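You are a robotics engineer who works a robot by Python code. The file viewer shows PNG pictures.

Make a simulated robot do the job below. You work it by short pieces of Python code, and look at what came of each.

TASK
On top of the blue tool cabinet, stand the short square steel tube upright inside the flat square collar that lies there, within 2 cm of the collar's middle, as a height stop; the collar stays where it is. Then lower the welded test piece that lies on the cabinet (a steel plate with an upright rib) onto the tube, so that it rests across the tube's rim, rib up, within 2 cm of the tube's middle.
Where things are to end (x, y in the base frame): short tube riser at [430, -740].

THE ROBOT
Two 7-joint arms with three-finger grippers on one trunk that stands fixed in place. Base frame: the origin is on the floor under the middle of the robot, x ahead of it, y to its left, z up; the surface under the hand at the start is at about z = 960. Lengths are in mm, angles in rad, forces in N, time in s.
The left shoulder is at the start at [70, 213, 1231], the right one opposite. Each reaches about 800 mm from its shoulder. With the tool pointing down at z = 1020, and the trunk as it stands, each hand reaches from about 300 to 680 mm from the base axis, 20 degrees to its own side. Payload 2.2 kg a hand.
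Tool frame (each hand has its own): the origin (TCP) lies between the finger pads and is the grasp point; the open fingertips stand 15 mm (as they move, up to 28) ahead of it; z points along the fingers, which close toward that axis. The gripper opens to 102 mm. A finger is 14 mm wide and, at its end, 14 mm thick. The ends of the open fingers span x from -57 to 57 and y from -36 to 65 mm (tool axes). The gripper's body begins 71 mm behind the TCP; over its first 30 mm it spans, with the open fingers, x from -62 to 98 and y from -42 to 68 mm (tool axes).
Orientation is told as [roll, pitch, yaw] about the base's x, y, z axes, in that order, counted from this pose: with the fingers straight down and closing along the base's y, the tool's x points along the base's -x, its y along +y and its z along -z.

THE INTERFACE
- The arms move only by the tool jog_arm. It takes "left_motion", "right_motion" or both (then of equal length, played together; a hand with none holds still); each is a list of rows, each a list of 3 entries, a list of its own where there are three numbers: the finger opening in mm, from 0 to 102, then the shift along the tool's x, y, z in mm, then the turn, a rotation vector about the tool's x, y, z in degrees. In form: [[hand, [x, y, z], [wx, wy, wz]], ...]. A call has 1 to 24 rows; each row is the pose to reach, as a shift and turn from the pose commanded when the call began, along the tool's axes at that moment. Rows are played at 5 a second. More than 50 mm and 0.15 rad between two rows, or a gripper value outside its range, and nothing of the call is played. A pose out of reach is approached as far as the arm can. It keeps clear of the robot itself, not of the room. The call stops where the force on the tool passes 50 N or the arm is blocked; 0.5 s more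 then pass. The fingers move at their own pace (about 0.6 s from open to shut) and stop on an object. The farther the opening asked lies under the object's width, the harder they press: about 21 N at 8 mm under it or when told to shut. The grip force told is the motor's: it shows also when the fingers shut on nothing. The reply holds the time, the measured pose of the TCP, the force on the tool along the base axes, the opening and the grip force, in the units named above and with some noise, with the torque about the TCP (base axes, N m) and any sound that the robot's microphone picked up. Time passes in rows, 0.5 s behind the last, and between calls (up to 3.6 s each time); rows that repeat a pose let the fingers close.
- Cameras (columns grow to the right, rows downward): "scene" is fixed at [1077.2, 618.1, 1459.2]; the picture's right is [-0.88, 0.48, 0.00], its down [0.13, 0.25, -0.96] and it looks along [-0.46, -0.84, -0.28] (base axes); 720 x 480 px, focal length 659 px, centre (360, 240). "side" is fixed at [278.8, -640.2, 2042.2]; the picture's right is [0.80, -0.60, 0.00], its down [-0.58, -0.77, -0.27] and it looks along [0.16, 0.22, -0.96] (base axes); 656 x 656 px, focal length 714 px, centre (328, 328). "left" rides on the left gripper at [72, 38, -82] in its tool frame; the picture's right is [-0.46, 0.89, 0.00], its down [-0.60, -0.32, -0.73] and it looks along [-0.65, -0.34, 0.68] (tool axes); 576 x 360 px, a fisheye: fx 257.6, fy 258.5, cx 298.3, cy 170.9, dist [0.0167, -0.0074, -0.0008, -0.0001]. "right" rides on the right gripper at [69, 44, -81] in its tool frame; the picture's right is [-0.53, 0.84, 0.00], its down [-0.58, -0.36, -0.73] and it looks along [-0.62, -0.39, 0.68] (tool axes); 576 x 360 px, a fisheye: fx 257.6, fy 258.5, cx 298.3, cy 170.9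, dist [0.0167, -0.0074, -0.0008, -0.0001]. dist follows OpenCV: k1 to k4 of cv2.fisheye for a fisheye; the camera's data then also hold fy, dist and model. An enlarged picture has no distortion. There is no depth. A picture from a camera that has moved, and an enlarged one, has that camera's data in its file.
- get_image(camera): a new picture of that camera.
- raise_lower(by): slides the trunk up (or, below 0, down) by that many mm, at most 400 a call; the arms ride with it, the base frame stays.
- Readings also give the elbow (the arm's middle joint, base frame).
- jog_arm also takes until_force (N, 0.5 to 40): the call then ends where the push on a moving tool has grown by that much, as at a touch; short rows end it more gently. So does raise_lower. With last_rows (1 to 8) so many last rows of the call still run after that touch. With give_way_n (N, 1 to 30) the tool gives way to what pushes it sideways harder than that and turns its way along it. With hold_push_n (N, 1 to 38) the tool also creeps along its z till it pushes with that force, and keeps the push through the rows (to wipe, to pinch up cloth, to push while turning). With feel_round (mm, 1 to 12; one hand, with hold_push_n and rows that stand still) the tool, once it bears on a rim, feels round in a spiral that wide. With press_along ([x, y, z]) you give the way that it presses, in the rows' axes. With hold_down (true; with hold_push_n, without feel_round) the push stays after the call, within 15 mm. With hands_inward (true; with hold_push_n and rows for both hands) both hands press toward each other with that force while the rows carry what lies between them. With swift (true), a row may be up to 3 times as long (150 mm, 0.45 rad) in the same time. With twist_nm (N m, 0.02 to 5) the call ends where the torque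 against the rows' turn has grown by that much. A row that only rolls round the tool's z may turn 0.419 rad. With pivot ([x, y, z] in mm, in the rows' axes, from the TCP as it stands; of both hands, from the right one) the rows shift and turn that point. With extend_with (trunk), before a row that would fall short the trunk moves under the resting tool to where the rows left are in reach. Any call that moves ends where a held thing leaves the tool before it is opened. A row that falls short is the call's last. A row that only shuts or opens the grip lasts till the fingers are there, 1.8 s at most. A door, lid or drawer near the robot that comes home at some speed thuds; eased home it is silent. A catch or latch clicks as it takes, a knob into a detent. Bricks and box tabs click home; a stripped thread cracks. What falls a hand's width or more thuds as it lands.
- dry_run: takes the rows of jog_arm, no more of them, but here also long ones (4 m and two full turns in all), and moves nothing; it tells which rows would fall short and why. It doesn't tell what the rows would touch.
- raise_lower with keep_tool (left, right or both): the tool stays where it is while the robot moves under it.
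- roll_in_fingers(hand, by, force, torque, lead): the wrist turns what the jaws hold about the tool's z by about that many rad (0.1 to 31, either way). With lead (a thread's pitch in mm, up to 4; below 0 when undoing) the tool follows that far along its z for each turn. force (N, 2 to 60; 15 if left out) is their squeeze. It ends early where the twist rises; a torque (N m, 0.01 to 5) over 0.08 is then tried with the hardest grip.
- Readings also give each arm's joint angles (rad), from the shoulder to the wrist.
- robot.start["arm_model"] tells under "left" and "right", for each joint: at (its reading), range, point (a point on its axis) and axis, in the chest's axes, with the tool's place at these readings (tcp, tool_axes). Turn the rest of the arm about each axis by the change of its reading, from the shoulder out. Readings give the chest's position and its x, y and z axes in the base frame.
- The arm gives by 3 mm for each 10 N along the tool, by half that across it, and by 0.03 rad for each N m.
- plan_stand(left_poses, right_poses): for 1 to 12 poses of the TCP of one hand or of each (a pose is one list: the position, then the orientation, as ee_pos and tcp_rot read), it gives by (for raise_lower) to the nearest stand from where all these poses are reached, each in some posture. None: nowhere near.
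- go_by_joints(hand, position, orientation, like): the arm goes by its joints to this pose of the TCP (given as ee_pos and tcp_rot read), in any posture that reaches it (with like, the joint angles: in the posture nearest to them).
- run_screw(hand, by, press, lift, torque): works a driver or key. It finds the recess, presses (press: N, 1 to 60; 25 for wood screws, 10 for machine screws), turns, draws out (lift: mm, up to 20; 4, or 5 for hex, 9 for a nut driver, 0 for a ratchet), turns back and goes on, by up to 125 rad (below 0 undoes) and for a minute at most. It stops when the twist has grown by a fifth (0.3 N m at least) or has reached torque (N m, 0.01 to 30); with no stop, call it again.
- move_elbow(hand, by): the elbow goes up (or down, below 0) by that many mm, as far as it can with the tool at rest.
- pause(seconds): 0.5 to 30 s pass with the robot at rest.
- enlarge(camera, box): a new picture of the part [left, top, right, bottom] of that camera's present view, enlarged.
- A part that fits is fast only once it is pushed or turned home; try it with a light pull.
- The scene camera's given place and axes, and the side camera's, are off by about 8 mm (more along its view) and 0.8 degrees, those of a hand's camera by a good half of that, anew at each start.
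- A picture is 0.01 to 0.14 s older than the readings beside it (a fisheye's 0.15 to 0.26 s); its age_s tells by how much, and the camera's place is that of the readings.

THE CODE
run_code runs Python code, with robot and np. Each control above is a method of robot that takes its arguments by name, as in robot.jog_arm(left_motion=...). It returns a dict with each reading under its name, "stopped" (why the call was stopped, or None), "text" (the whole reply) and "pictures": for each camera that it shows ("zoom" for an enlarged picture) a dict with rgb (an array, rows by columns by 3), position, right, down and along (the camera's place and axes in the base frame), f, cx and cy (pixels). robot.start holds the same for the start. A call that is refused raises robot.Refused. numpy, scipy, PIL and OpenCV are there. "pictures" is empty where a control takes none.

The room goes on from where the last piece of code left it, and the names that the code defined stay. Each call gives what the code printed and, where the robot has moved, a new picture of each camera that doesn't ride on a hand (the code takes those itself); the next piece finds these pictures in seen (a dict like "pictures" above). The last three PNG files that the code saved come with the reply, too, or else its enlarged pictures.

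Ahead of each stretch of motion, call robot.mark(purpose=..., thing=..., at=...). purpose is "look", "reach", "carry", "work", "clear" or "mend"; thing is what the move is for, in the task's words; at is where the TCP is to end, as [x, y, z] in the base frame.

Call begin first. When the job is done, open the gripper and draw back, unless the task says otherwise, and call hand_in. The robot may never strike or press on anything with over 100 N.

Request:
begin()

```text
The code runs in /workdir/runs/start0.
clock: 0.0
left_ee_pos: [413.0, -10.3, 1244.1]
left_tcp_rot: [-0.002, 0.0, 0.001]
left_contact_force: [0.3, 0.9, -0.4]
left_wrist_torque: [0.01, 0.01, 0.01]
left_width: 100.0
left_finger_force: 0.2
left_joint angles: [2.072, 0.202, -1.459, 1.477, 2.053, -1.812, 1.361]
left_elbow: [333.7, 242.9, 1378.3]
right_ee_pos: [334.8, -467.4, 1307.5]
right_tcp_rot: [-0.001, 0.0, 0.002]
right_contact_force: [-0.5, -0.7, -0.6]
right_wrist_torque: [-0.01, 0.0, -0.02]
right_width: 99.8
right_finger_force: 0.0
right_joint angles: [2.101, -0.072, 1.182, 1.482, 1.031, 1.984, 1.508]
right_elbow: [325.5, -216.6, 1394.9]
trunk travel left (down, up): [-769.0, 171.0]
chest position: [0.9, 0.4, 1230.2]
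chest axes: [[1.0, 0.0, 0.0], [0.0, 1.0, 0.0], [0.0, 0.0, 1.0]]
at 0 s; pictures: scene, side
```

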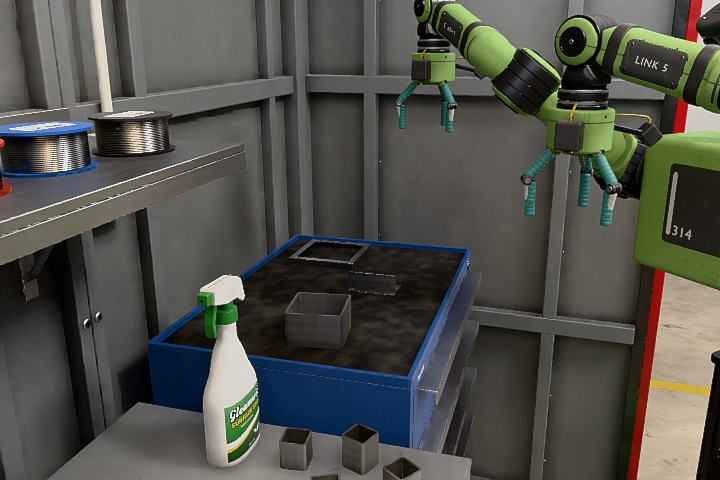

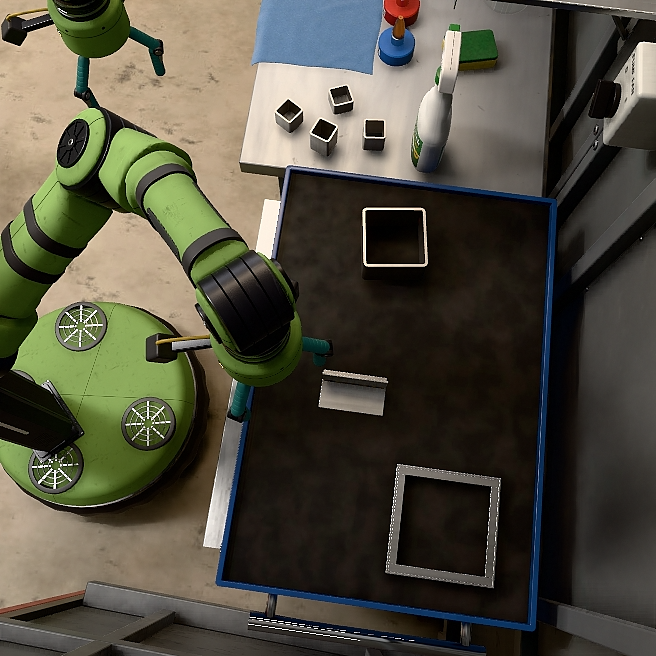

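```python
from PIL import Image
print(robot.start.keys())
for k,v in robot.start['pictures'].items():
    print(k,{a:b for a,b in v.items() if a!='rgb'})
print(robot.start['arm_model'])
Z={}
def zoom(cam,box,name):
    r=robot.enlarge(camera=cam,box=box)
    p=r['pictures']['zoom']
    Z[name]=p
    Image.fromarray(p['rgb']).save(name+'.png')
    print(name,p['rgb'].shape,{a:b for a,b in p.items() if a!='rgb'})
    return p
zoom('side',[340,185,450,295],'s_tube')
zoom('side',[300,340,410,450],'s_piece')
zoom('side',[370,450,520,600],'s_collar')
```

```text
dict_keys(['stopped', 'text', 'clock', 'left_ee_pos', 'left_tcp_rot', 'left_contact_force', 'left_wrist_torque', 'left_width', 'left_finger_force', 'left_joint angles', 'left_elbow', 'right_ee_pos', 'right_tcp_rot', 'right_contact_force', 'right_wrist_torque', 'right_width', 'right_finger_force', 'right_joint angles', 'right_elbow', 'trunk travel left (down, up)', 'chest position', 'chest axes', 'pictures', 'arm_model'])
scene {'position': array([1077.2,  618.1, 1459.2]), 'right': array([-0.8792,  0.4765,  0.    ]), 'down': array([ 0.1339,  0.247 , -0.9597]), 'along': array([-0.4573, -0.8438, -0.281 ]), 'f': 659.4, 'cx': 360.0, 'cy': 240.0, 'age_s': 0.036}
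right {'position': array([ 266.7, -424.8, 1387.6]), 'right': array([ 0.5332,  0.846 , -0.0023]), 'down': array([ 0.5775, -0.3619,  0.7318]), 'along': array([ 0.6183, -0.3914, -0.6815]), 'f': 257.6, 'cx': 298.3, 'cy': 170.9, 'fy': 258.5, 'dist': array([ 0.0167, -0.0074, -0.0008, -0.0001]), 'model': 'fisheye', 'age_s': 0.234}
left {'position': array([ 341.7,   28.3, 1325.9]), 'right': array([ 4.642e-01,  8.857e-01, -6.000e-04]), 'down': array([ 0.6047, -0.3165,  0.7309]), 'along': array([ 0.6472, -0.3396, -0.6825]), 'f': 257.6, 'cx': 298.3, 'cy': 170.9, 'fy': 258.5, 'dist': array([ 0.0167, -0.0074, -0.0008, -0.0001]), 'model': 'fisheye', 'age_s': 0.25}
side {'position': array([ 278.8, -640.2, 2042.2]), 'right': array([ 0.7972, -0.6038,  0.    ]), 'down': array([-0.581 , -0.7672, -0.2718]), 'along': array([ 0.1641,  0.2167, -0.9623]), 'f': 713.6, 'cx': 328.0, 'cy': 328.0, 'age_s': 0.04}
{'left': {'at': [2.07118, 0.20263, -1.4584, 1.47568, 2.05198, -1.81078, 1.36136], 'range': [[-1.15192, 2.96706], [-0.40143, 2.56563], [-2.56563, 2.56563], [0.03491, 2.51327], [-2.86234, 2.86234], [-2.00713, 2.00713], [-3.00197, 3.00197]], 'point': [[70.0, 146.2, 0.0], [70.0, 213.3, 0.0], [147.8, 231.5, 42.5], [332.7, 246.0, 147.3], [375.0, 169.8, 181.4], [413.4, -10.0, 226.5], [413.4, -10.0, 171.5]], 'axis': [[0.0, -1.0, 0.0], [-0.4798, 0.0, 0.8774], [-0.8594, -0.2012, -0.47], [0.4965, -0.1098, -0.861], [-0.2027, 0.9499, -0.238], [-0.978, -0.2087, 0.0001], [0.0, 0.0003, 1.0]], 'slides': [False, False, False, False, False, False, False], 'tcp': [413.4, -10.1, 13.0], 'tool_axes': [[-1.0, -0.0008, 0.0], [-0.0008, 1.0, -0.0003], [0.0, -0.0003, -1.0]]}, 'right': {'at': [2.10173, -0.07243, 1.18246, 1.48126, 1.03097, 1.98479, 1.50831], 'range': [[-1.15192, 2.96706], [-0.40143, 2.56563], [-2.56563,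 2.56563], [0.03491, 2.51327], [-2.86234, 2.86234], [-2.00713, 2.00713], [-3.00197, 3.00197]], 'point': [[70.0, -146.2, 0.0], [70.0, -213.3, 0.0], [147.8, -206.7, 45.7], [325.6, -218.0, 162.7], [345.5, -294.9, 212.2], [334.8, -467.7, 288.7], [334.8, -467.8, 233.7]], 'axis': [[0.0, -1.0, 0.0], [0.5063, 0.0, -0.8624], [0.8601, 0.0723, 0.505], [0.4922, -0.3777, -0.7843], [-0.0565, -0.9129, 0.4042], [0.9981, -0.0615, 0.0007], [0.0005, -0.0022, -1.0]], 'slides': [False, False, False, False, False, False, False], 'tcp': [334.9, -468.2, 75.2], 'tool_axes': [[-1.0, -0.001, -0.0005], [-0.001, 1.0, -0.0022], [0.0005, -0.0022, -1.0]]}}
s_tube (656, 656, 3) {'position': array([ 278.8, -640.2, 2042.2]), 'right': array([ 0.7972, -0.6038,  0.    ]), 'down': array([-0.581 , -0.7672, -0.2718]), 'along': array([ 0.1641,  0.2167, -0.9623]), 'f': 4255.4, 'cx': -71.6, 'cy': 852.8, 'age_s': 0.04}
s_piece (656, 656, 3) {'position': array([ 278.8, -640.2, 2042.2]), 'right': array([ 0.7972, -0.6038,  0.    ]), 'down': array([-0.581 , -0.7672, -0.2718]), 'along': array([ 0.1641,  0.2167, -0.9623]), 'f': 4255.4, 'cx': 167.0, 'cy': -71.6, 'age_s': 0.04}
s_collar (656, 656, 3) {'position': array([ 278.8, -640.2, 2042.2]), 'right': array([ 0.7972, -0.6038,  0.    ]), 'down': array([-0.581 , -0.7672, -0.2718]), 'along': array([ 0.1641,  0.2167, -0.9623]), 'f': 3120.6, 'cx': -183.7, 'cy': -533.5, 'age_s': 0.04}
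at 0 s; pictures: s_tube.png, s_piece.png, s_collar.png
```

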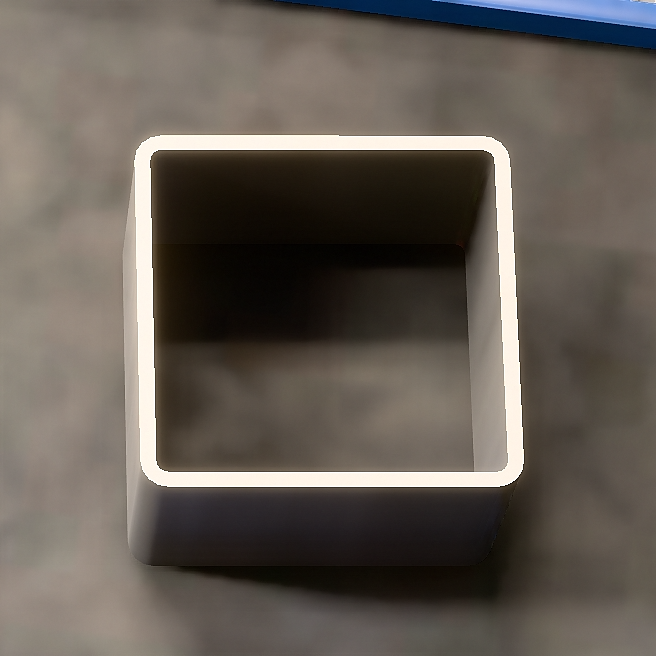

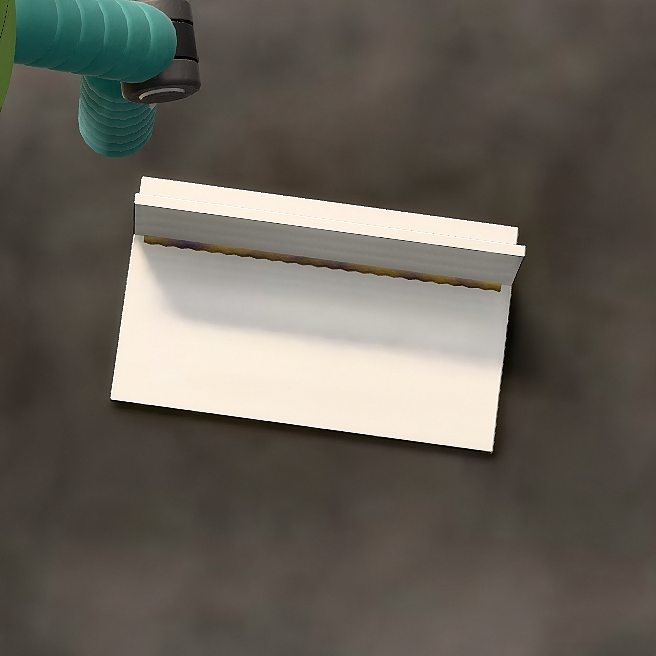

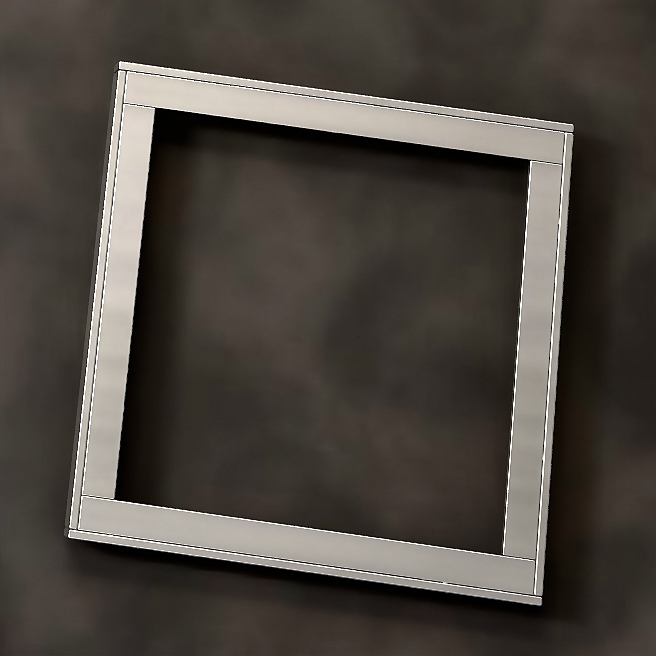

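```python
zoom('scene',[260,280,380,360],'c_tube')
zoom('scene',[315,245,435,325],'c_piece')
zoom('scene',[270,215,390,295],'c_collar')
```

```text
c_tube (480, 720, 3) {'position': array([1077.2,  618.1, 1459.2]), 'right': array([-0.8792,  0.4765,  0.    ]), 'down': array([ 0.1339,  0.247 , -0.9597]), 'along': array([-0.4573, -0.8438, -0.281 ]), 'f': 3956.4, 'cx': 600.0, 'cy': -240.0, 'age_s': 0.036}
c_piece (480, 720, 3) {'position': array([1077.2,  618.1, 1459.2]), 'right': array([-0.8792,  0.4765,  0.    ]), 'down': array([ 0.1339,  0.247 , -0.9597]), 'along': array([-0.4573, -0.8438, -0.281 ]), 'f': 3956.4, 'cx': 270.0, 'cy': -30.0, 'age_s': 0.036}
c_collar (480, 720, 3) {'position': array([1077.2,  618.1, 1459.2]), 'right': array([-0.8792,  0.4765,  0.    ]), 'down': array([ 0.1339,  0.247 , -0.9597]), 'along': array([-0.4573, -0.8438, -0.281 ]), 'f': 3956.4, 'cx': 540.0, 'cy': 150.0, 'age_s': 0.036}
at 0 s; pictures: c_tube.png, c_piece.png, c_collar.png
```

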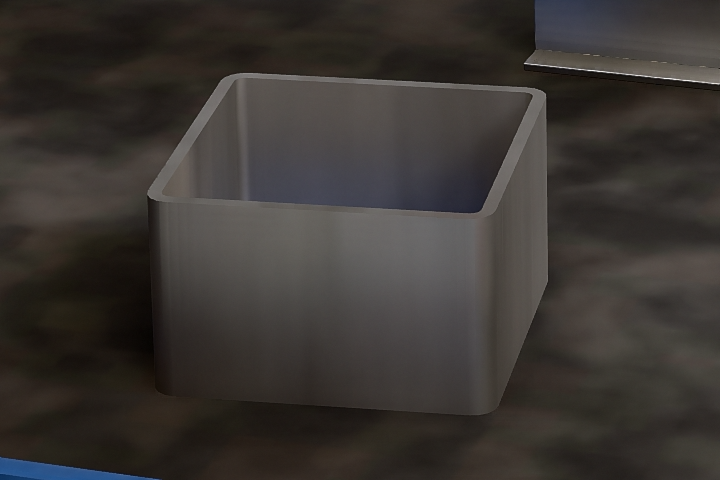

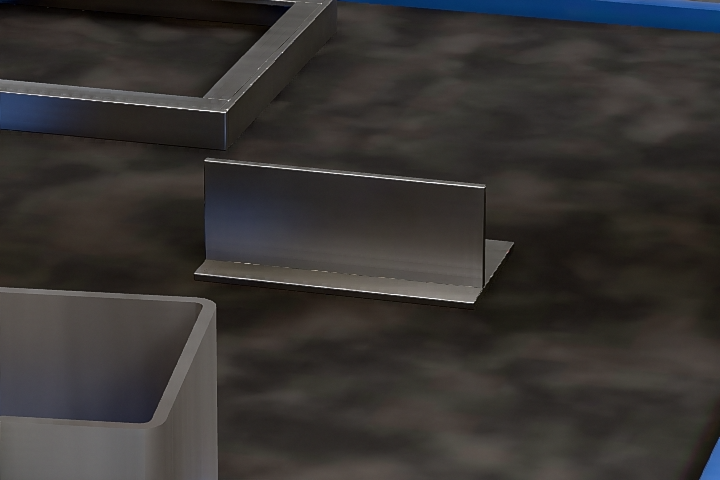

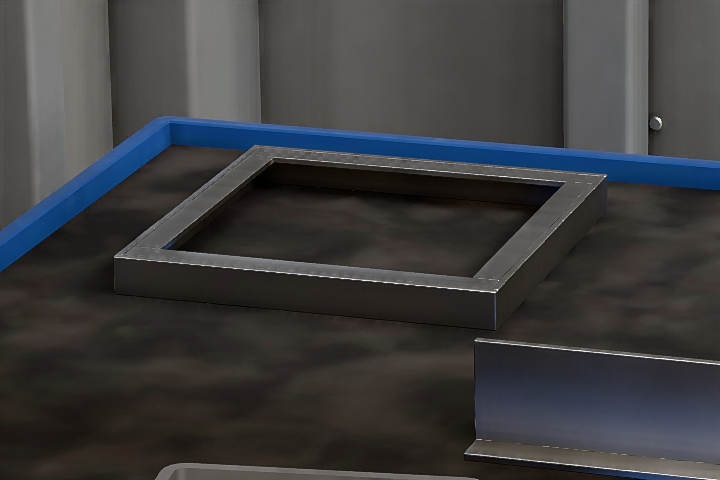

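```python
for h in ['right','left']:
    r=robot.get_image(camera=h); p=r['pictures'][h]; Z[h+'0']=p
    Image.fromarray(p['rgb']).resize((1152,720),Image.LANCZOS).save(h+'0.png')
```

```text
at 0 s; pictures: right0.png, left0.png
```

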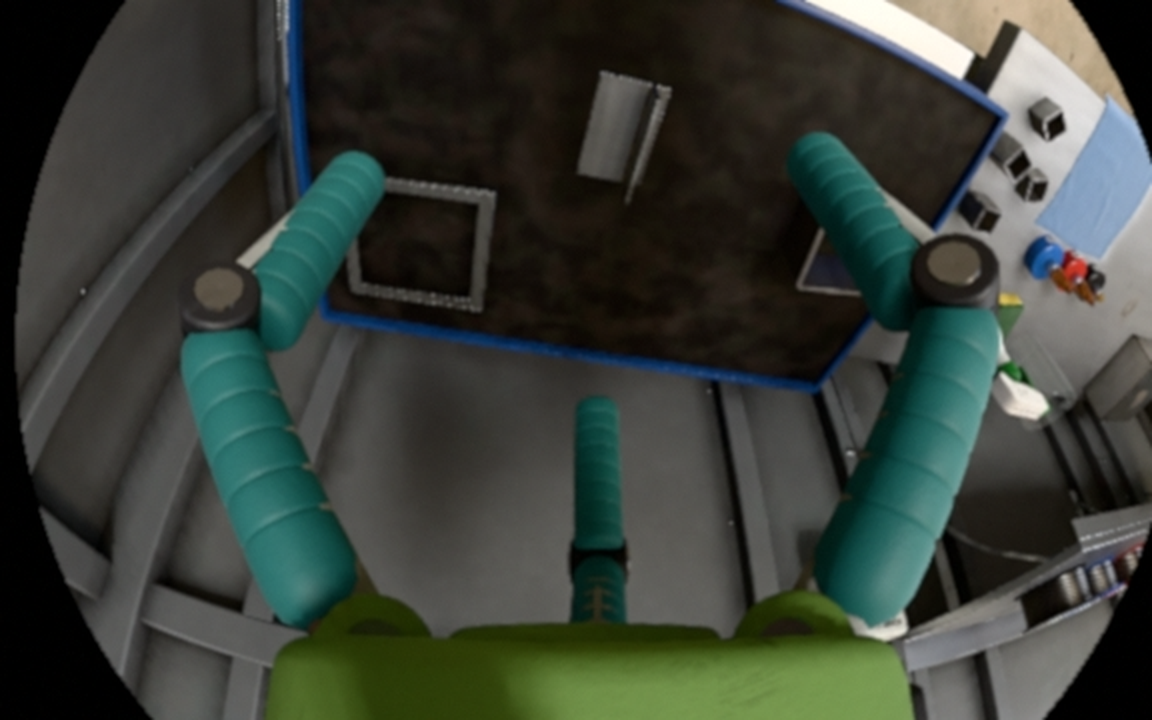

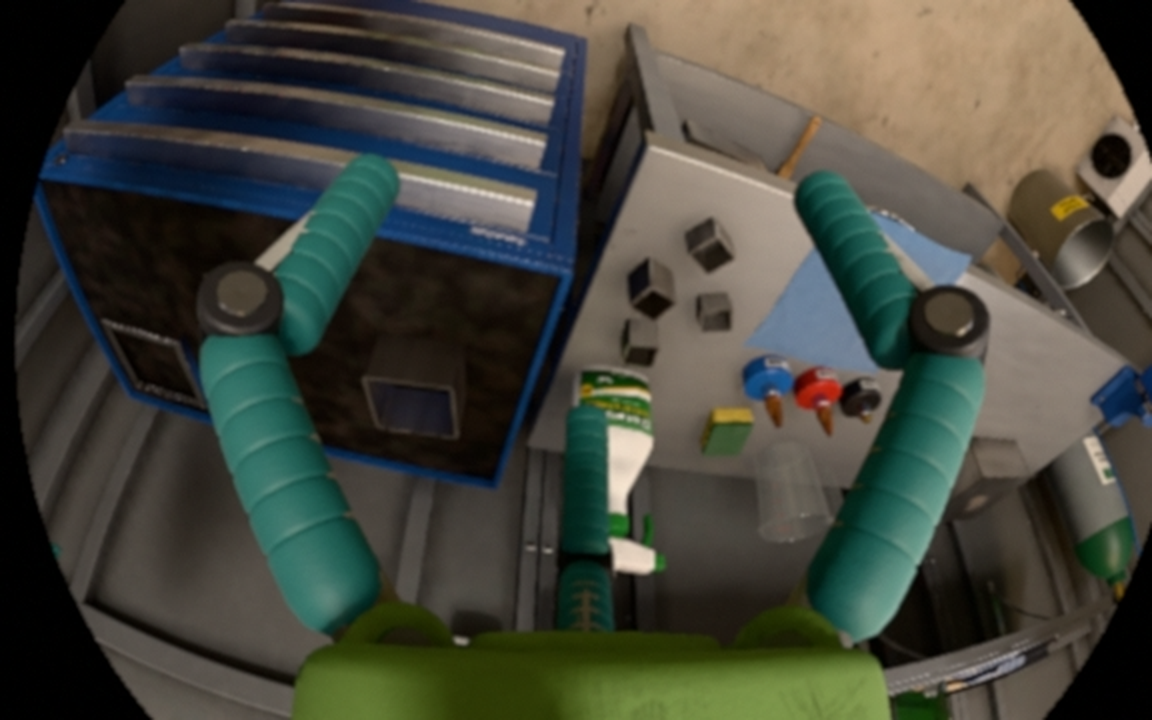

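```python
import cv2
np.set_printoptions(precision=2,suppress=True)
def ray(p,uv):
    u,v=uv
    if p.get('model')=='fisheye':
        K=np.array([[p['f'],0,p['cx']],[0,p['fy'],p['cy']],[0,0,1]])
        x,y=cv2.fisheye.undistortPoints(np.array([[[u,v]]],float),K,np.array(p['dist'])).ravel()
    else:
        x=(u-p['cx'])/p['f']; y=(v-p['cy'])/p.get('fy',p['f'])
    d=p['right']*x+p['down']*y+p['along']
    return np.array(p['position'],float),d/np.linalg.norm(d)
def tri(*obs):
    A=np.zeros((3,3));b=np.zeros(3);rs=[]
    for n,uv in obs:
        o,d=ray(Z[n],uv);M=np.eye(3)-np.outer(d,d);A+=M;b+=M@o;rs.append((o,M))
    x=np.linalg.solve(A,b)
    return x,[round(float(np.linalg.norm(M@(x-o))),1) for o,M in rs]
def onz(n,uv,z):
    o,d=ray(Z[n],uv);return o+d*(z-o[2])/d[2]
print('collar top')
for a,b in [((119,62),(497,292)),((574,125),(114,257)),((542,604),(256,146)),((68,537),(607,175))]:
    print(tri(('s_collar',a),('c_collar',b)))
print('plate')
for a,b in [((142,177),(475,303)),((518,227),(194,274)),((111,399),(514,242))]:
    print(tri(('s_piece',a),('c_piece',b)))
print('rib top')
for a,b in [((135,194),(484,187)),((525,246),(204,160))]:
    print(tri(('s_piece',a),('c_piece',b)))
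print('tube top')
for a,b in [((134,135),(492,219)),((509,137),(143,200)),((525,487),(228,72)),((141,486),(550,89))]:
    print(tri(('s_tube',a),('c_tube',b)))
```

```text
collar top
(array([ 416.55, -629.33,  990.05]), [2.6, 2.6])
(array([ 525.33, -736.87,  989.44]), [4.1, 4.1])
(array([ 417.84, -842.93,  992.27]), [3.2, 3.2])
(array([ 309.6 , -735.96,  992.69]), [2.2, 2.2])
plate
(array([ 417.36, -449.78,  974.78]), [1.9, 1.9])
(array([ 487.32, -518.73,  974.62]), [3.2, 3.2])
(array([ 376.36, -491.01,  976.17]), [1.9, 1.9])
rib top
(array([ 408.72, -458.92, 1012.06]), [2.1, 2.1])
(array([ 478.51, -527.81, 1011.98]), [3.2, 3.2])
tube top
(array([ 614.82, -290.82, 1027.39]), [3.5, 3.5])
(array([ 693.8 , -350.05, 1026.51]), [4.5, 4.5])
(array([ 634.56, -428.07, 1028.23]), [4.2, 4.2])
(array([ 555.81, -368.96, 1028.75]), [3.2, 3.2])
at 0 s; pictures: none, as the robot has not moved
```

```python
zoom('right',[260,20,370,115],'r0_piece')
zoom('right',[155,70,270,170],'r0_collar')
zoom('left',[160,150,260,235],'l0_tube')
```

```text
r0_piece (576, 576, 3) {'position': array([ 266.7, -424.8, 1387.6]), 'right': array([ 0.53,  0.85, -0.  ]), 'down': array([ 0.58, -0.36,  0.73]), 'along': array([ 0.62, -0.39, -0.68]), 'f': 1171.9, 'cx': 197.7, 'cy': 813.0, 'age_s': 0.234}
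r0_collar (576, 576, 3) {'position': array([ 266.7, -424.8, 1387.6]), 'right': array([ 0.53,  0.85, -0.  ]), 'down': array([ 0.58, -0.36,  0.73]), 'along': array([ 0.62, -0.39, -0.68]), 'f': 1055.6, 'cx': 692.2, 'cy': 532.7, 'age_s': 0.234}
l0_tube (576, 576, 3) {'position': array([ 341.7,   28.3, 1325.9]), 'right': array([ 0.46,  0.89, -0.  ]), 'down': array([ 0.6 , -0.32,  0.73]), 'along': array([ 0.65, -0.34, -0.68]), 'f': 1263.3, 'cx': 765.1, 'cy': 167.3, 'age_s': 0.25}
at 0 s; pictures: r0_piece.png, r0_collar.png, l0_tube.png
```

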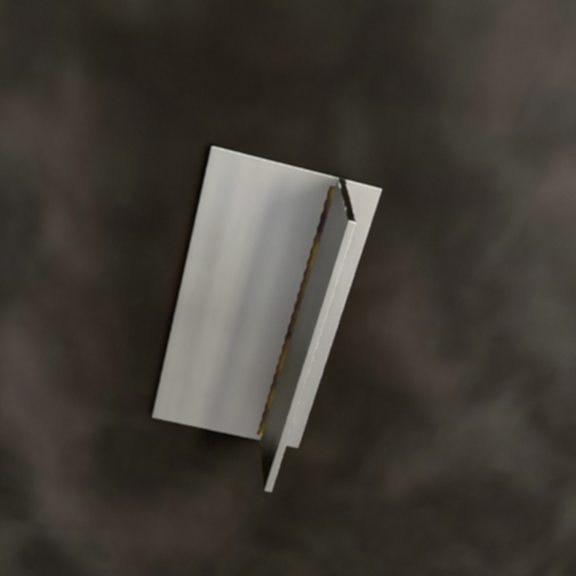

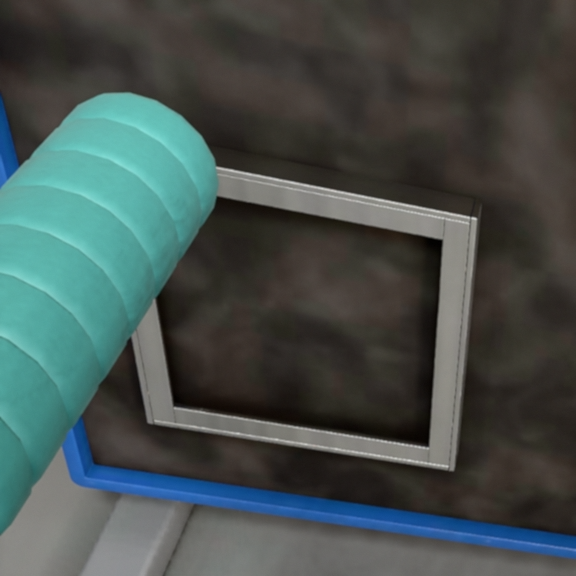

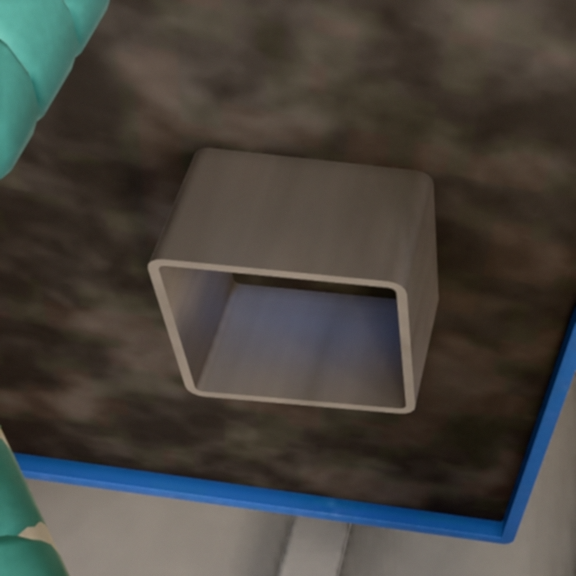

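```python
zoom('scene',[370,60,490,140],'c_rh')
zoom('scene',[500,140,650,240],'c_lh')
zoom('side',[60,10,180,130],'s_lh')
```

```text
c_rh (480, 720, 3) {'position': array([1077.2,  618.1, 1459.2]), 'right': array([-0.88,  0.48,  0.  ]), 'down': array([ 0.13,  0.25, -0.96]), 'along': array([-0.46, -0.84, -0.28]), 'f': 3956.4, 'cx': -60.0, 'cy': 1080.0, 'age_s': 0.036}
c_lh (480, 720, 3) {'position': array([1077.2,  618.1, 1459.2]), 'right': array([-0.88,  0.48,  0.  ]), 'down': array([ 0.13,  0.25, -0.96]), 'along': array([-0.46, -0.84, -0.28]), 'f': 3165.1, 'cx': -672.0, 'cy': 480.0, 'age_s': 0.036}
s_lh (656, 656, 3) {'position': array([ 278.8, -640.2, 2042.2]), 'right': array([ 0.8, -0.6,  0. ]), 'down': array([-0.58, -0.77, -0.27]), 'along': array([ 0.16,  0.22, -0.96]), 'f': 3900.7, 'cx': 1465.1, 'cy': 1738.4, 'age_s': 0.04}
at 0 s; pictures: c_rh.png, c_lh.png, s_lh.png
```

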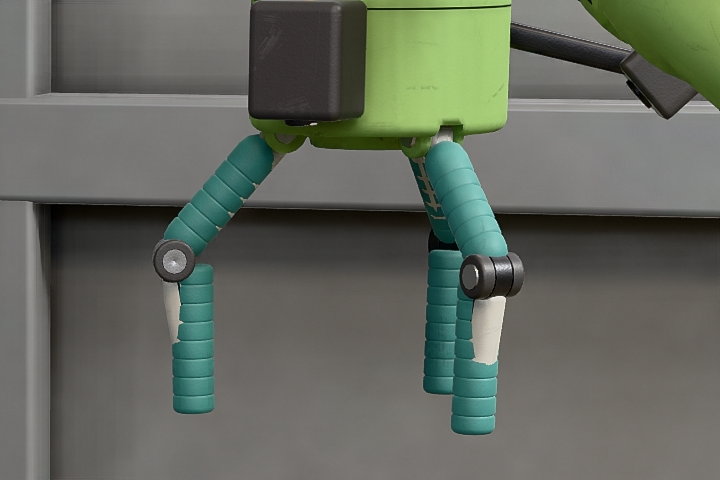

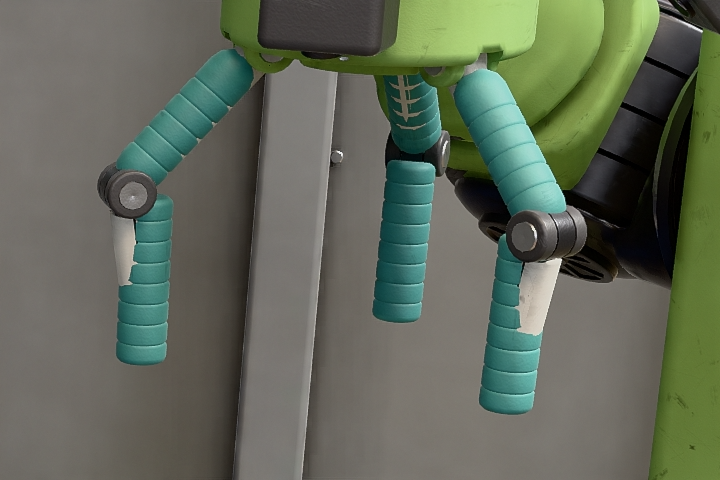

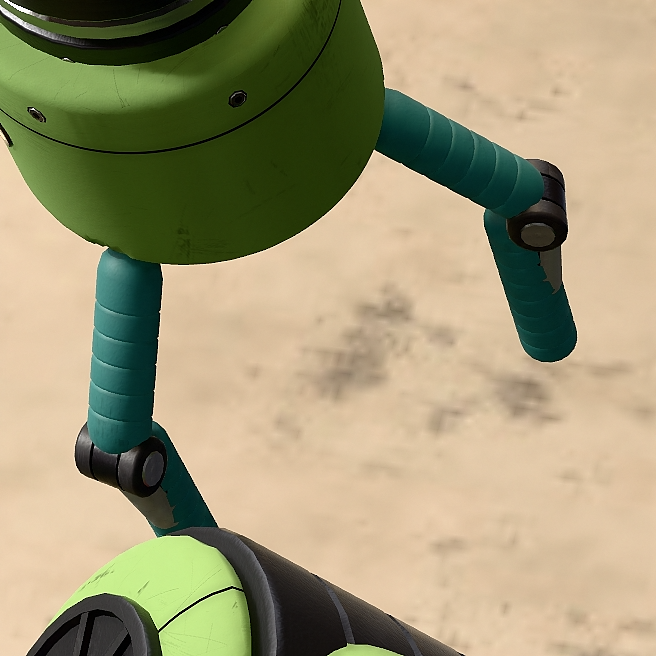

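```python
zoom('right',[370,50,470,160],'r0_f1')
zoom('right',[260,180,340,260],'r0_f2')
zoom('side',[200,300,360,460],'s_rh')
```

```text
r0_f1 (576, 576, 3) {'position': array([ 266.7, -424.8, 1387.6]), 'right': array([ 0.53,  0.85, -0.  ]), 'down': array([ 0.58, -0.36,  0.73]), 'along': array([ 0.62, -0.39, -0.68]), 'f': 1008.4, 'cx': -288.2, 'cy': 612.7, 'age_s': 0.234}
r0_f2 (576, 576, 3) {'position': array([ 266.7, -424.8, 1387.6]), 'right': array([ 0.53,  0.85, -0.  ]), 'down': array([ 0.58, -0.36,  0.73]), 'along': array([ 0.62, -0.39, -0.68]), 'f': 1765.9, 'cx': 275.5, 'cy': -62.1, 'age_s': 0.234}
s_rh (656, 656, 3) {'position': array([ 278.8, -640.2, 2042.2]), 'right': array([ 0.8, -0.6,  0. ]), 'down': array([-0.58, -0.77, -0.27]), 'along': array([ 0.16,  0.22, -0.96]), 'f': 2925.6, 'cx': 524.8, 'cy': 114.8, 'age_s': 0.04}
at 0 s; pictures: r0_f1.png, r0_f2.png, s_rh.png
```

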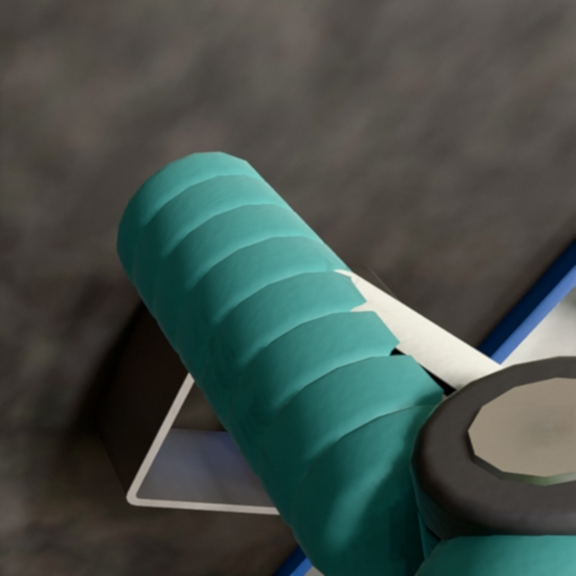

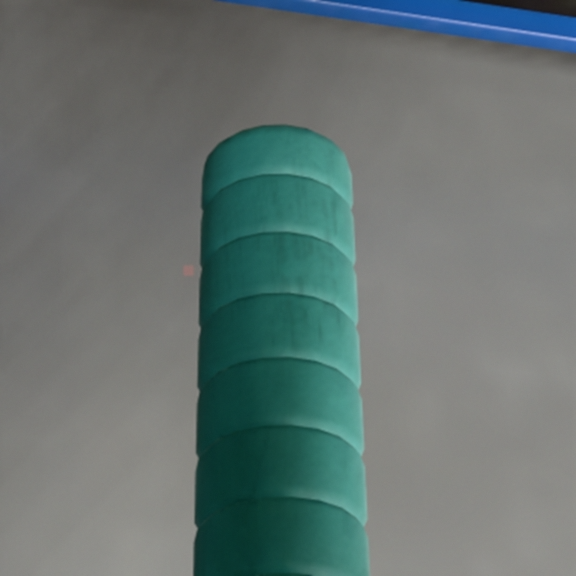

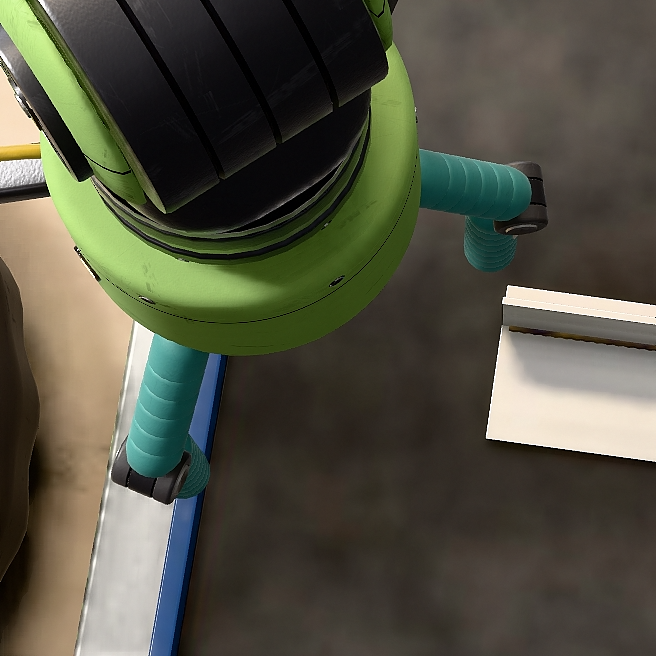

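```python
from scipy.spatial.transform import Rotation as Rot, Slerp
from scipy.optimize import least_squares
R0=np.diag([-1.,1,-1])
def Rof(rpy): return Rot.from_euler('xyz',rpy).as_matrix()@R0
def rpyof(R): return Rot.from_matrix(R@R0.T).as_euler('xyz')
def camof(n): return {'s':'side','c':'scene','r':'right','l':'left'}[n[0]]
CAMS=['side','scene','right','left']
def campose(n,off):
    p=Z[n];o=off[camof(n)]
    Rc=np.array([p['right'],p['down'],p['along']]).T
    return np.array(p['position'])+Rc@o[:3], Rc@Rot.from_rotvec(o[3:]).as_matrix()
def proj(n,X,off):
    p=Z[n];c,Rc=campose(n,off);q=Rc.T@(np.array(X)-c)
    return np.array([p['cx']+p['f']*q[0]/q[2],p['cy']+p['f']*q[1]/q[2]]),q[2]
def loc(c,yaw,a,b,z): return np.array([c[0]+a*np.cos(yaw)-b*np.sin(yaw),c[1]+a*np.sin(yaw)+b*np.cos(yaw),z])
P0=dict(z0=970,tx=625,ty=-360,tyaw=-.644,ts=100,th=60,cx=420,cy=-737,cyaw=-.78,cs=155,ch=15,px=432,py=-505,pyaw=-.78,pl=100,pw=60,pt=3,ro=15,rh=40,rt=3)
S=robot.start
def tip(pos,rpy,k,w=100,z=15.5):
    a=np.radians([90,210,330][k]);r=w/2+7
    return np.array(pos)+Rof(rpy)@np.array([r*np.cos(a),r*np.sin(a),z])
T=lambda a,b:(lambda P:loc((P['tx'],P['ty']),P['tyaw'],a*P['ts']/2,b*P['ts']/2,P['z0']+P['th']))
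C=lambda a,b,t=1:(lambda P:loc((P['cx'],P['cy']),P['cyaw'],a*P['cs']/2,b*P['cs']/2,P['z0']+t*P['ch']))
PL=lambda a,b,t=1:(lambda P:loc((P['px'],P['py']),P['pyaw'],a*P['pl']/2,b*P['pw']/2,P['z0']+t*P['pt']))
RB=lambda a,b:(lambda P:loc((P['px'],P['py']),P['pyaw'],a*P['pl']/2,P['ro']+b*P['rt']/2,P['z0']+P['rh']))
F=lambda h,k:(lambda P:tip(S[h+'_ee_pos'],S[h+'_tcp_rot'],k))
OBS=[('s_collar',(119,62),C(-1,1),.4),('s_collar',(574,125),C(1,1),.4),('s_collar',(542,604),C(1,-1),.4),('s_collar',(68,537),C(-1,-1),.4),
('c_collar',(497,292),C(-1,1),.6),('c_collar',(114,257),C(1,1),.6),('c_collar',(256,146),C(1,-1),.6),('c_collar',(607,175),C(-1,-1),.6),
('c_collar',(496,330),C(-1,1,0),.6),('c_collar',(114,293),C(1,1,0),.6),
('r0_collar',(477,219),C(-1,1),.6),('r0_collar',(454,471),C(1,1),.6),('r0_collar',(148,423),C(1,-1),.6),
('s_piece',(142,177),PL(-1,1),.4),('s_piece',(518,227),PL(1,1),.4),('s_piece',(111,399),PL(-1,-1),.4),('s_piece',(492,451),PL(1,-1),.4),
('c_piece',(475,303),PL(-1,1),.6),('c_piece',(194,274),PL(1,1),.6),('c_piece',(514,242),PL(-1,-1),.6),('c_piece',(475,310),PL(-1,1,0),.6),('c_piece',(194,281),PL(1,1,0),.6),
('r0_piece',(382,188),PL(-1,1),.5),('r0_piece',(299,447),PL(1,1),.5),('r0_piece',(211,146),PL(-1,-1),.5),('r0_piece',(152,417),PL(1,-1),.5),
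('s_piece',(135,194),RB(-1,1),.4),('s_piece',(525,246),RB(1,1),.4),('s_piece',(134,204),RB(-1,-1),.4),('s_piece',(524,257),RB(1,-1),.4),
('c_piece',(484,187),RB(-1,1),.6),('c_piece',(204,160),RB(1,1),.6),
('r0_piece',(356,222),RB(-1,1),.5),('r0_piece',(349,220),RB(-1,-1),.5),('r0_piece',(272,492),RB(1,1),.5),('r0_piece',(265,491),RB(1,-1),.5),
('s_tube',(134,135),T(-1,1),.4),('s_tube',(509,137),T(1,1),.4),('s_tube',(525,487),T(1,-1),.4),('s_tube',(141,486),T(-1,-1),.4),
('c_tube',(492,219),T(-1,1),.8),('c_tube',(143,200),T(1,1),.8),('c_tube',(228,72),T(1,-1),.8),('c_tube',(550,89),T(-1,-1),.8),
('l0_tube',(146,258),T(-1,-1),.8),('l0_tube',(406,283),T(-1,1),.8),('l0_tube',(415,414),T(1,1),.8),('l0_tube',(187,396),T(1,-1),.8),
('c_rh',(473,431),F('right',0),1),('c_rh',(193,410),F('right',1),1),('c_rh',(443,391),F('right',2),1),
('c_lh',(506,407),F('left',0),1),('c_lh',(141,358),F('left',1),1),('c_lh',(396,317),F('left',2),1),
('s_lh',(551,339),F('left',1),1.2),('s_rh',(489,249),F('right',1),1.2),('s_rh',(185,475),F('right',2),1.2),
('r0_f2',(277,172),F('right',1),1.0),('r0_f1',(190,222),F('right',0),1.0)]
PRI=[]
def solve():
    keys=list(P0)
    def unpack(x): return dict(zip(keys,x[:len(keys)])),{c:x[len(keys)+6*i:len(keys)+6*i+6] for i,c in enumerate(CAMS)}
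    def res(x):
        P,off=unpack(x);r=[]
        for n,uv,f,s in OBS:
            q,d=proj(n,f(P),off);r+=list((q-uv)*d/Z[n]['f']/s)
        for c in CAMS:
            k=1 if c in('side','scene') else .55
            r+=list(off[c][:3]/(np.array([6,6,10])*k))+list(off[c][3:]/(.01*k))
        for f in PRI: r+=list(np.atleast_1d(f(P)))
        return np.array(r)
    s=least_squares(res,np.r_[[P0[k] for k in keys],np.zeros(24)],x_scale='jac')
    P,off=unpack(s.x);sd=np.sqrt(np.diag(np.linalg.inv(s.jac.T@s.jac)))
    print({k:(round(P[k],3),round(sd[i],2)) for i,k in enumerate(keys)})
    for c in CAMS: print(c,off[c][:3],np.degrees(off[c][3:]))
    r=s.fun[:2*len(OBS)].reshape(-1,2)
    print('rms',np.sqrt((r**2).mean()),[(o[0],o[1],e.round(1)) for o,e in zip(OBS,r) if np.abs(e).max()>1.5])
    return P,off
P,OFF=solve()
```

```text
{'z0': (np.float64(960.433), np.float64(1.14)), 'tx': (np.float64(637.444), np.float64(1.02)), 'ty': (np.float64(-355.648), np.float64(0.97)), 'tyaw': (np.float64(-0.647), np.float64(0.0)), 'ts': (np.float64(99.504), np.float64(0.35)), 'th': (np.float64(58.731), np.float64(0.72)), 'cx': (np.float64(427.129), np.float64(1.05)), 'cy': (np.float64(-741.119), np.float64(1.56)), 'cyaw': (np.float64(-0.784), np.float64(0.0)), 'cs': (np.float64(154.966), np.float64(0.51)), 'ch': (np.float64(15.473), np.float64(0.49)), 'px': (np.float64(442.386), np.float64(0.89)), 'py': (np.float64(-504.381), np.float64(1.0)), 'pyaw': (np.float64(-0.783), np.float64(0.0)), 'pl': (np.float64(99.176), np.float64(0.32)), 'pw': (np.float64(59.486), np.float64(0.34)), 'pt': (np.float64(2.194), np.float64(0.49)), 'ro': (np.float64(15.455), np.float64(0.26)), 'rh': (np.float64(39.314), np.float64(0.53)), 'rt': (np.float64(2.663), np.float64(0.32))}
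side [ -0.09  -0.9  -10.79] [ 0.24  0.5  -0.11]
scene [-0.17  3.56 -0.8 ] [-0.43 -0.26  0.15]
right [1.2  2.03 2.22] [-0.04  0.45  0.11]
left [-1.52  0.93 -2.97] [-0.13 -0.04  0.02]
rms 0.396367271686842 []
at 0 s; pictures: none, as the robot has not moved
```

```python
def Rtool(yaw,lean):
    # lean: fingers tip outward, along the heading yaw (in the plane of the gripped wall)
    return Rot.from_euler('z',yaw).as_matrix()@Rot.from_euler('y',-lean).as_matrix()@R0
CMD=[np.array([334.9,-467.8,1307.0]),Rof([0,0,0.001])]
def row(w,p,R):
    return [float(w),[float(v) for v in CMD[1].T@(np.array(p)-CMD[0])],[float(v) for v in np.degrees(Rot.from_matrix(CMD[1].T@R).as_rotvec())]]
print(Rtool(P['tyaw'],np.radians(20)))
for lean in [0,12,16,20,24]:
    l=np.radians(lean)
    g=loc((P['tx'],P['ty']),P['tyaw'],0,45,1005);Rg=Rtool(P['tyaw'],l)
    t=loc((P['cx'],P['cy']),P['cyaw'],0,45,1005);Rt=Rtool(P['cyaw'],l)
    up=np.array([0,0,80])
    r=robot.dry_run(right_motion=[row(45,g+up,Rg),row(45,g,Rg),row(45,g+up,Rg),row(45,t+up,Rt),row(45,t,Rt)])
    print(lean,r['text'])
g=loc((P['tx'],P['ty']),P['tyaw'],-45,0,1005);Rg=Rtool(P['tyaw']+np.pi/2,0)
t=loc((P['cx'],P['cy']),P['cyaw'],-45,0,1005);Rt=Rtool(P['cyaw']+np.pi/2,0)
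print('near wall',robot.dry_run(right_motion=[row(45,g+up,Rg),row(45,g,Rg),row(45,g+up,Rg),row(45,t+up,Rt),row(45,t,Rt)])['text'])
Z['s_all']=S['pictures']['side'];Z['c_all']=S['pictures']['scene']
print('bottle',tri(('s_all',(452,45)),('c_all',(222,283))),tri(('s_all',(427,160)),('c_all',(232,455))))
```

```text
[[-0.75  0.6   0.27]
 [ 0.57  0.8  -0.21]
 [-0.34  0.   -0.94]]
0 right hand would fall short: row 1, 2, 3, 4, 5 (row 1: joint 7 at its end (1 is at the shoulder); short by 79.0 mm and 0.122 rad; no clear posture reaches the last pose from here; it does with the tool turned by [-0.367, -0.367, 0.0] rad about the base axes; with extend_with the robot looks for a place from which the rows are in reach)
12 right hand would fall short: row 1, 2, 3, 4, 5 (row 1: joint 7 at its end (1 is at the shoulder); short by 47.0 mm and 0.087 rad; no clear posture reaches the last pose from here; it does with the tool turned by [-0.192, -0.192, 0.0] rad about the base axes; with extend_with the robot looks for a place from which the rows are in reach)
16 right hand would fall short: row 1, 2, 3, 4 (row 1: joint 7 at its end (1 is at the shoulder); short by 41.0 mm and 0.07 rad; another posture of the arm reaches the last pose; with extend_with the robot looks for a place from which the rows are in reach)
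20 right hand would fall short: row 1, 2, 3, 4 (row 1: joint 2, 7 at its end (1 is at the shoulder); short by 31.0 mm and 0.052 rad; another posture of the arm reaches the last pose; with extend_with the robot looks for a place from which the rows are in reach)
24 right hand would fall short: row 1, 2, 3 (row 1: joint 2, 7 at its end (1 is at the shoulder); short by 24.0 mm and 0.052 rad; another posture of the arm reaches the last pose; with extend_with the robot looks for a place from which the rows are in reach)
near wall right hand would fall short: row 4, 5 (row 4: the arm is stretched; short by 31.0 mm and 0.017 rad; no clear posture reaches the last pose from here; it does with the tool turned by [-0.192, -0.192, 0.0] rad about the base axes; with extend_with the robot looks for a place from which the rows are in reach)
bottle (array([ 838.24, -207.34, 1151.62]), [3.6, 3.6]) (array([ 827.05, -232.04,  864.37]), [8.9, 8.9])
at 0 s; pictures: scene, side
```

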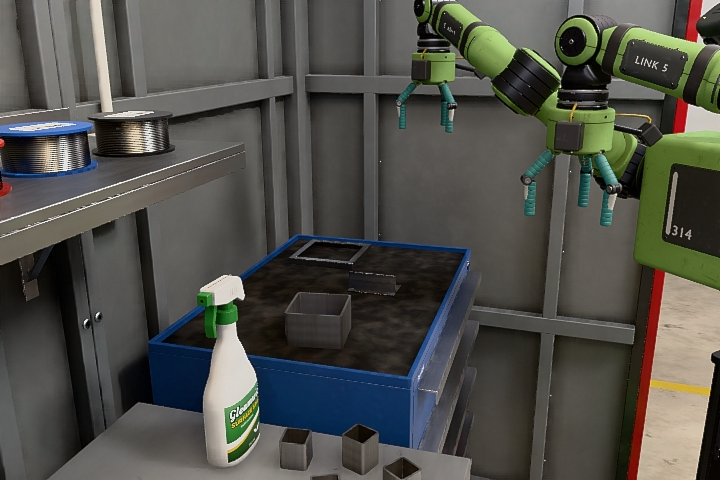

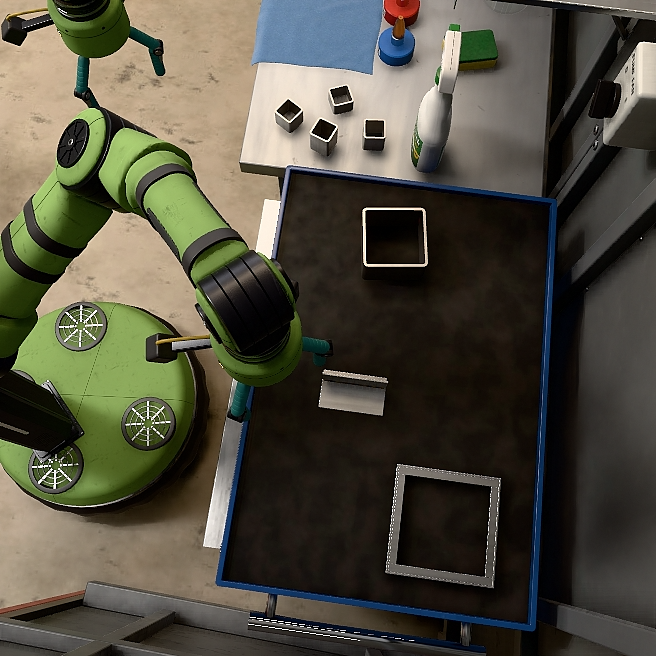

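```python
AM=S['arm_model']['right']
def fk(q,chest=np.array([0,0,1231.])):
    R=np.eye(3);t=np.zeros(3);pts=[]
    for i in range(7):
        a=np.array(AM['axis'][i]);a=a/np.linalg.norm(a);p=np.array(AM['point'][i])
        pts.append(R@p+t+chest)
        Ri=Rot.from_rotvec(a*(q[i]-AM['at'][i])).as_matrix()
        t=R@(p-Ri@p)+t;R=R@Ri
    return R@np.array(AM['tcp'])+t+chest,R@np.array(AM['tool_axes']).T,pts
LO,HI=np.array(AM['range']).T
def ik(p,R,q0):
    def f(q):
        a,b,_=fk(q);return np.r_[a-p,200*Rot.from_matrix(b@R.T).as_rotvec(),1.0*(q-q0)]
    s=least_squares(f,np.clip(q0,LO+1e-3,HI-1e-3),bounds=(LO,HI));return s.x,np.linalg.norm(s.fun[:6])
def Rtool(yaw,lean,spin=0):
    return Rot.from_euler('z',yaw).as_matrix()@Rot.from_euler('y',-lean).as_matrix()@Rot.from_euler('z',spin).as_matrix()@R0
def chain(poses,q=None,p0=None):
    q=np.array(AM['at']) if q is None else np.array(q);a,Ra=CMD
    for b,Rb in poses:
        sl=Slerp([0,1],Rot.from_matrix([Ra,Rb]))
        for s in np.linspace(0,1,7)[1:]: q,e=ik(a+(b-a)*s,sl(s).as_matrix(),q)
        pts=fk(q)[2]
        print('  ',q,round(e,1),'reach',round(np.linalg.norm(pts[5]-pts[1])),'elbow',pts[3].round())
        a,Ra=b,Rb
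for spin in [60,120]:
  for lean in [20,24]:
    l=np.radians(lean);sp=np.radians(spin)
    g=loc((P['tx'],P['ty']),P['tyaw'],0,48,1005);Rg=Rtool(P['tyaw'],l,sp)
    t=loc((P['cx'],P['cy']),P['cyaw'],0,48,1005);Rt=Rtool(P['cyaw'],l,sp)
    g2=loc((P['px'],P['py']),P['pyaw'],0,15,1000);Rg2=Rtool(P['pyaw'],l,sp)
    y2=P['cyaw']-np.radians(22)
    t2=loc((P['cx'],P['cy']),y2,0,12,1060);Rt2=Rtool(y2,l,sp)
    poses=[(g+up,Rg),(g,Rg),(g+up,Rg),(t+up,Rt),(t,Rt),(t+up,Rt),(g2+up,Rg2),(g2,Rg2),(g2+up*1.2,Rg2),(t2+up*.5,Rt2),(t2,Rt2),(t2+up*.7,Rt2)]
    print(spin,lean,robot.dry_run(right_motion=[row(45,*x) for x in poses])['text'])
    chain(poses)
```

```text
60 20 every row is in reach
   [ 1.61 -0.33  1.42  0.93  1.62  1.37  2.14] 0.0 reach 544 elbow [ 364. -142. 1246.]
   [ 1.48 -0.34  1.46  0.95  1.67  1.23  2.14] 0.0 reach 542 elbow [ 363. -139. 1206.]
   [ 1.61 -0.33  1.42  0.93  1.62  1.37  2.14] 0.0 reach 544 elbow [ 364. -142. 1246.]
   [1.67 0.55 1.47 0.76 1.72 1.36 1.55] 0.0 reach 560 elbow [ 311. -395. 1259.]
   [1.51 0.54 1.6  0.78 1.8  1.24 1.52] 0.0 reach 558 elbow [ 314. -393. 1216.]
   [1.67 0.55 1.47 0.76 1.72 1.36 1.55] 0.0 reach 560 elbow [ 311. -395. 1259.]
   [ 1.63 -0.25  1.48  1.8   1.73  1.41  1.31] 0.0 reach 406 elbow [ 368. -166. 1253.]
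   [ 1.5  -0.26  1.59  1.81  1.9   1.3   1.28] 0.0 reach 404 elbow [ 368. -164. 1209.]
   [ 1.66 -0.25  1.45  1.79  1.7   1.44  1.32] 0.0 reach 408 elbow [ 368. -167. 1261.]
   [1.7  0.65 1.4  0.57 1.62 1.36 2.03] 0.0 reach 573 elbow [ 290. -419. 1264.]
   [1.61 0.63 1.47 0.63 1.66 1.3  2.  ] 0.0 reach 569 elbow [ 297. -414. 1242.]
   [1.74 0.67 1.37 0.53 1.6  1.38 2.05] 0.0 reach 575 elbow [ 285. -422. 1273.]
60 24 every row is in reach
   [ 1.47 -0.37  1.17  1.04  1.83  1.42  2.12] 0.0 reach 532 elbow [ 361. -130. 1214.]
   [ 1.34 -0.38  1.21  1.05  1.88  1.28  2.13] 0.0 reach 530 elbow [ 355. -127. 1174.]
   [ 1.47 -0.37  1.17  1.04  1.83  1.42  2.12] 0.0 reach 532 elbow [ 361. -130. 1214.]
   [1.54 0.5  1.31 0.91 2.   1.42 1.5 ] 0.0 reach 546 elbow [ 322. -382. 1230.]
   [1.38 0.48 1.43 0.93 2.08 1.3  1.47] 0.0 reach 545 elbow [ 321. -378. 1186.]
   [1.54 0.5  1.31 0.91 2.   1.42 1.5 ] 0.0 reach 546 elbow [ 322. -382. 1230.]
   [ 1.41 -0.25  1.25  1.87  1.94  1.58  1.34] 0.0 reach 392 elbow [ 367. -166. 1192.]
   [ 1.27 -0.27  1.37  1.87  2.1   1.46  1.34] 0.0 reach 391 elbow [ 357. -159. 1149.]
   [ 1.44 -0.24  1.23  1.86  1.91  1.6   1.34] 0.0 reach 394 elbow [ 368. -168. 1202.]
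   [1.57 0.57 1.25 0.78 1.87 1.38 1.94] 0.0 reach 559 elbow [ 309. -399. 1240.]
   [1.48 0.55 1.32 0.81 1.9  1.32 1.93] 0.0 reach 556 elbow [ 312. -395. 1217.]
   [1.61 0.58 1.22 0.75 1.85 1.4  1.96] 0.0 reach 561 elbow [ 307. -401. 1250.]
120 20 every row is in reach
   [ 1.6  -0.33  1.4   0.93  1.64  1.38  1.1 ] 0.0 reach 544 elbow [ 364. -142. 1243.]
   [ 1.46 -0.34  1.43  0.95  1.7   1.25  1.09] 0.0 reach 542 elbow [ 363. -139. 1203.]
   [ 1.6  -0.33  1.4   0.93  1.64  1.38  1.1 ] 0.0 reach 544 elbow [ 364. -142. 1243.]
   [1.66 0.55 1.45 0.76 1.75 1.37 0.51] 0.0 reach 560 elbow [ 311. -395. 1256.]
   [1.5  0.54 1.58 0.78 1.82 1.25 0.48] 0.0 reach 558 elbow [ 314. -393. 1213.]
   [1.66 0.55 1.45 0.76 1.75 1.37 0.51] 0.0 reach 560 elbow [ 311. -395. 1256.]
   [ 1.61 -0.25  1.45  1.8   1.75  1.44  0.27] 0.0 reach 406 elbow [ 369. -166. 1246.]
   [ 1.47 -0.26  1.57  1.81  1.91  1.33  0.25] 0.0 reach 404 elbow [ 368. -164. 1202.]
   [ 1.63 -0.25  1.43  1.79  1.72  1.46  0.28] 0.0 reach 408 elbow [ 369. -168. 1254.]
   [1.69 0.65 1.38 0.57 1.64 1.37 0.98] 0.0 reach 573 elbow [ 290. -419. 1262.]
   [1.6  0.63 1.44 0.63 1.68 1.31 0.95] 0.0 reach 569 elbow [ 297. -414. 1240.]
   [1.73 0.67 1.35 0.53 1.63 1.39 1.01] 0.0 reach 575 elbow [ 285. -422. 1272.]
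120 24 every row is in reach
   [ 1.46 -0.36  1.14  1.04  1.86  1.43  1.08] 0.0 reach 532 elbow [ 361. -131. 1211.]
   [ 1.32 -0.37  1.18  1.05  1.91  1.29  1.08] 0.0 reach 530 elbow [ 355. -128. 1171.]
   [ 1.46 -0.36  1.14  1.04  1.85  1.43  1.08] 0.0 reach 532 elbow [ 361. -131. 1211.]
   [1.52 0.5  1.29 0.91 2.03 1.44 0.46] 0.0 reach 546 elbow [ 321. -382. 1227.]
   [1.36 0.48 1.41 0.93 2.11 1.32 0.43] 0.0 reach 545 elbow [ 320. -378. 1183.]
   [1.52 0.5  1.29 0.91 2.03 1.44 0.46] 0.0 reach 546 elbow [ 321. -382. 1227.]
   [ 1.39 -0.24  1.23  1.87  1.96  1.61  0.3 ] 0.0 reach 392 elbow [ 366. -169. 1185.]
   [ 1.25 -0.27  1.34  1.87  2.12  1.48  0.31] 0.0 reach 391 elbow [ 355. -160. 1142.]
   [ 1.41 -0.23  1.2   1.86  1.93  1.63  0.3 ] 0.0 reach 394 elbow [ 368. -171. 1195.]
   [1.56 0.57 1.23 0.78 1.89 1.39 0.9 ] 0.0 reach 559 elbow [ 309. -400. 1238.]
   [1.47 0.55 1.29 0.81 1.93 1.33 0.88] 0.0 reach 556 elbow [ 312. -396. 1214.]
   [1.6  0.58 1.2  0.75 1.88 1.41 0.91] 0.0 reach 561 elbow [ 306. -402. 1248.]
at 0 s; pictures: scene, side
```

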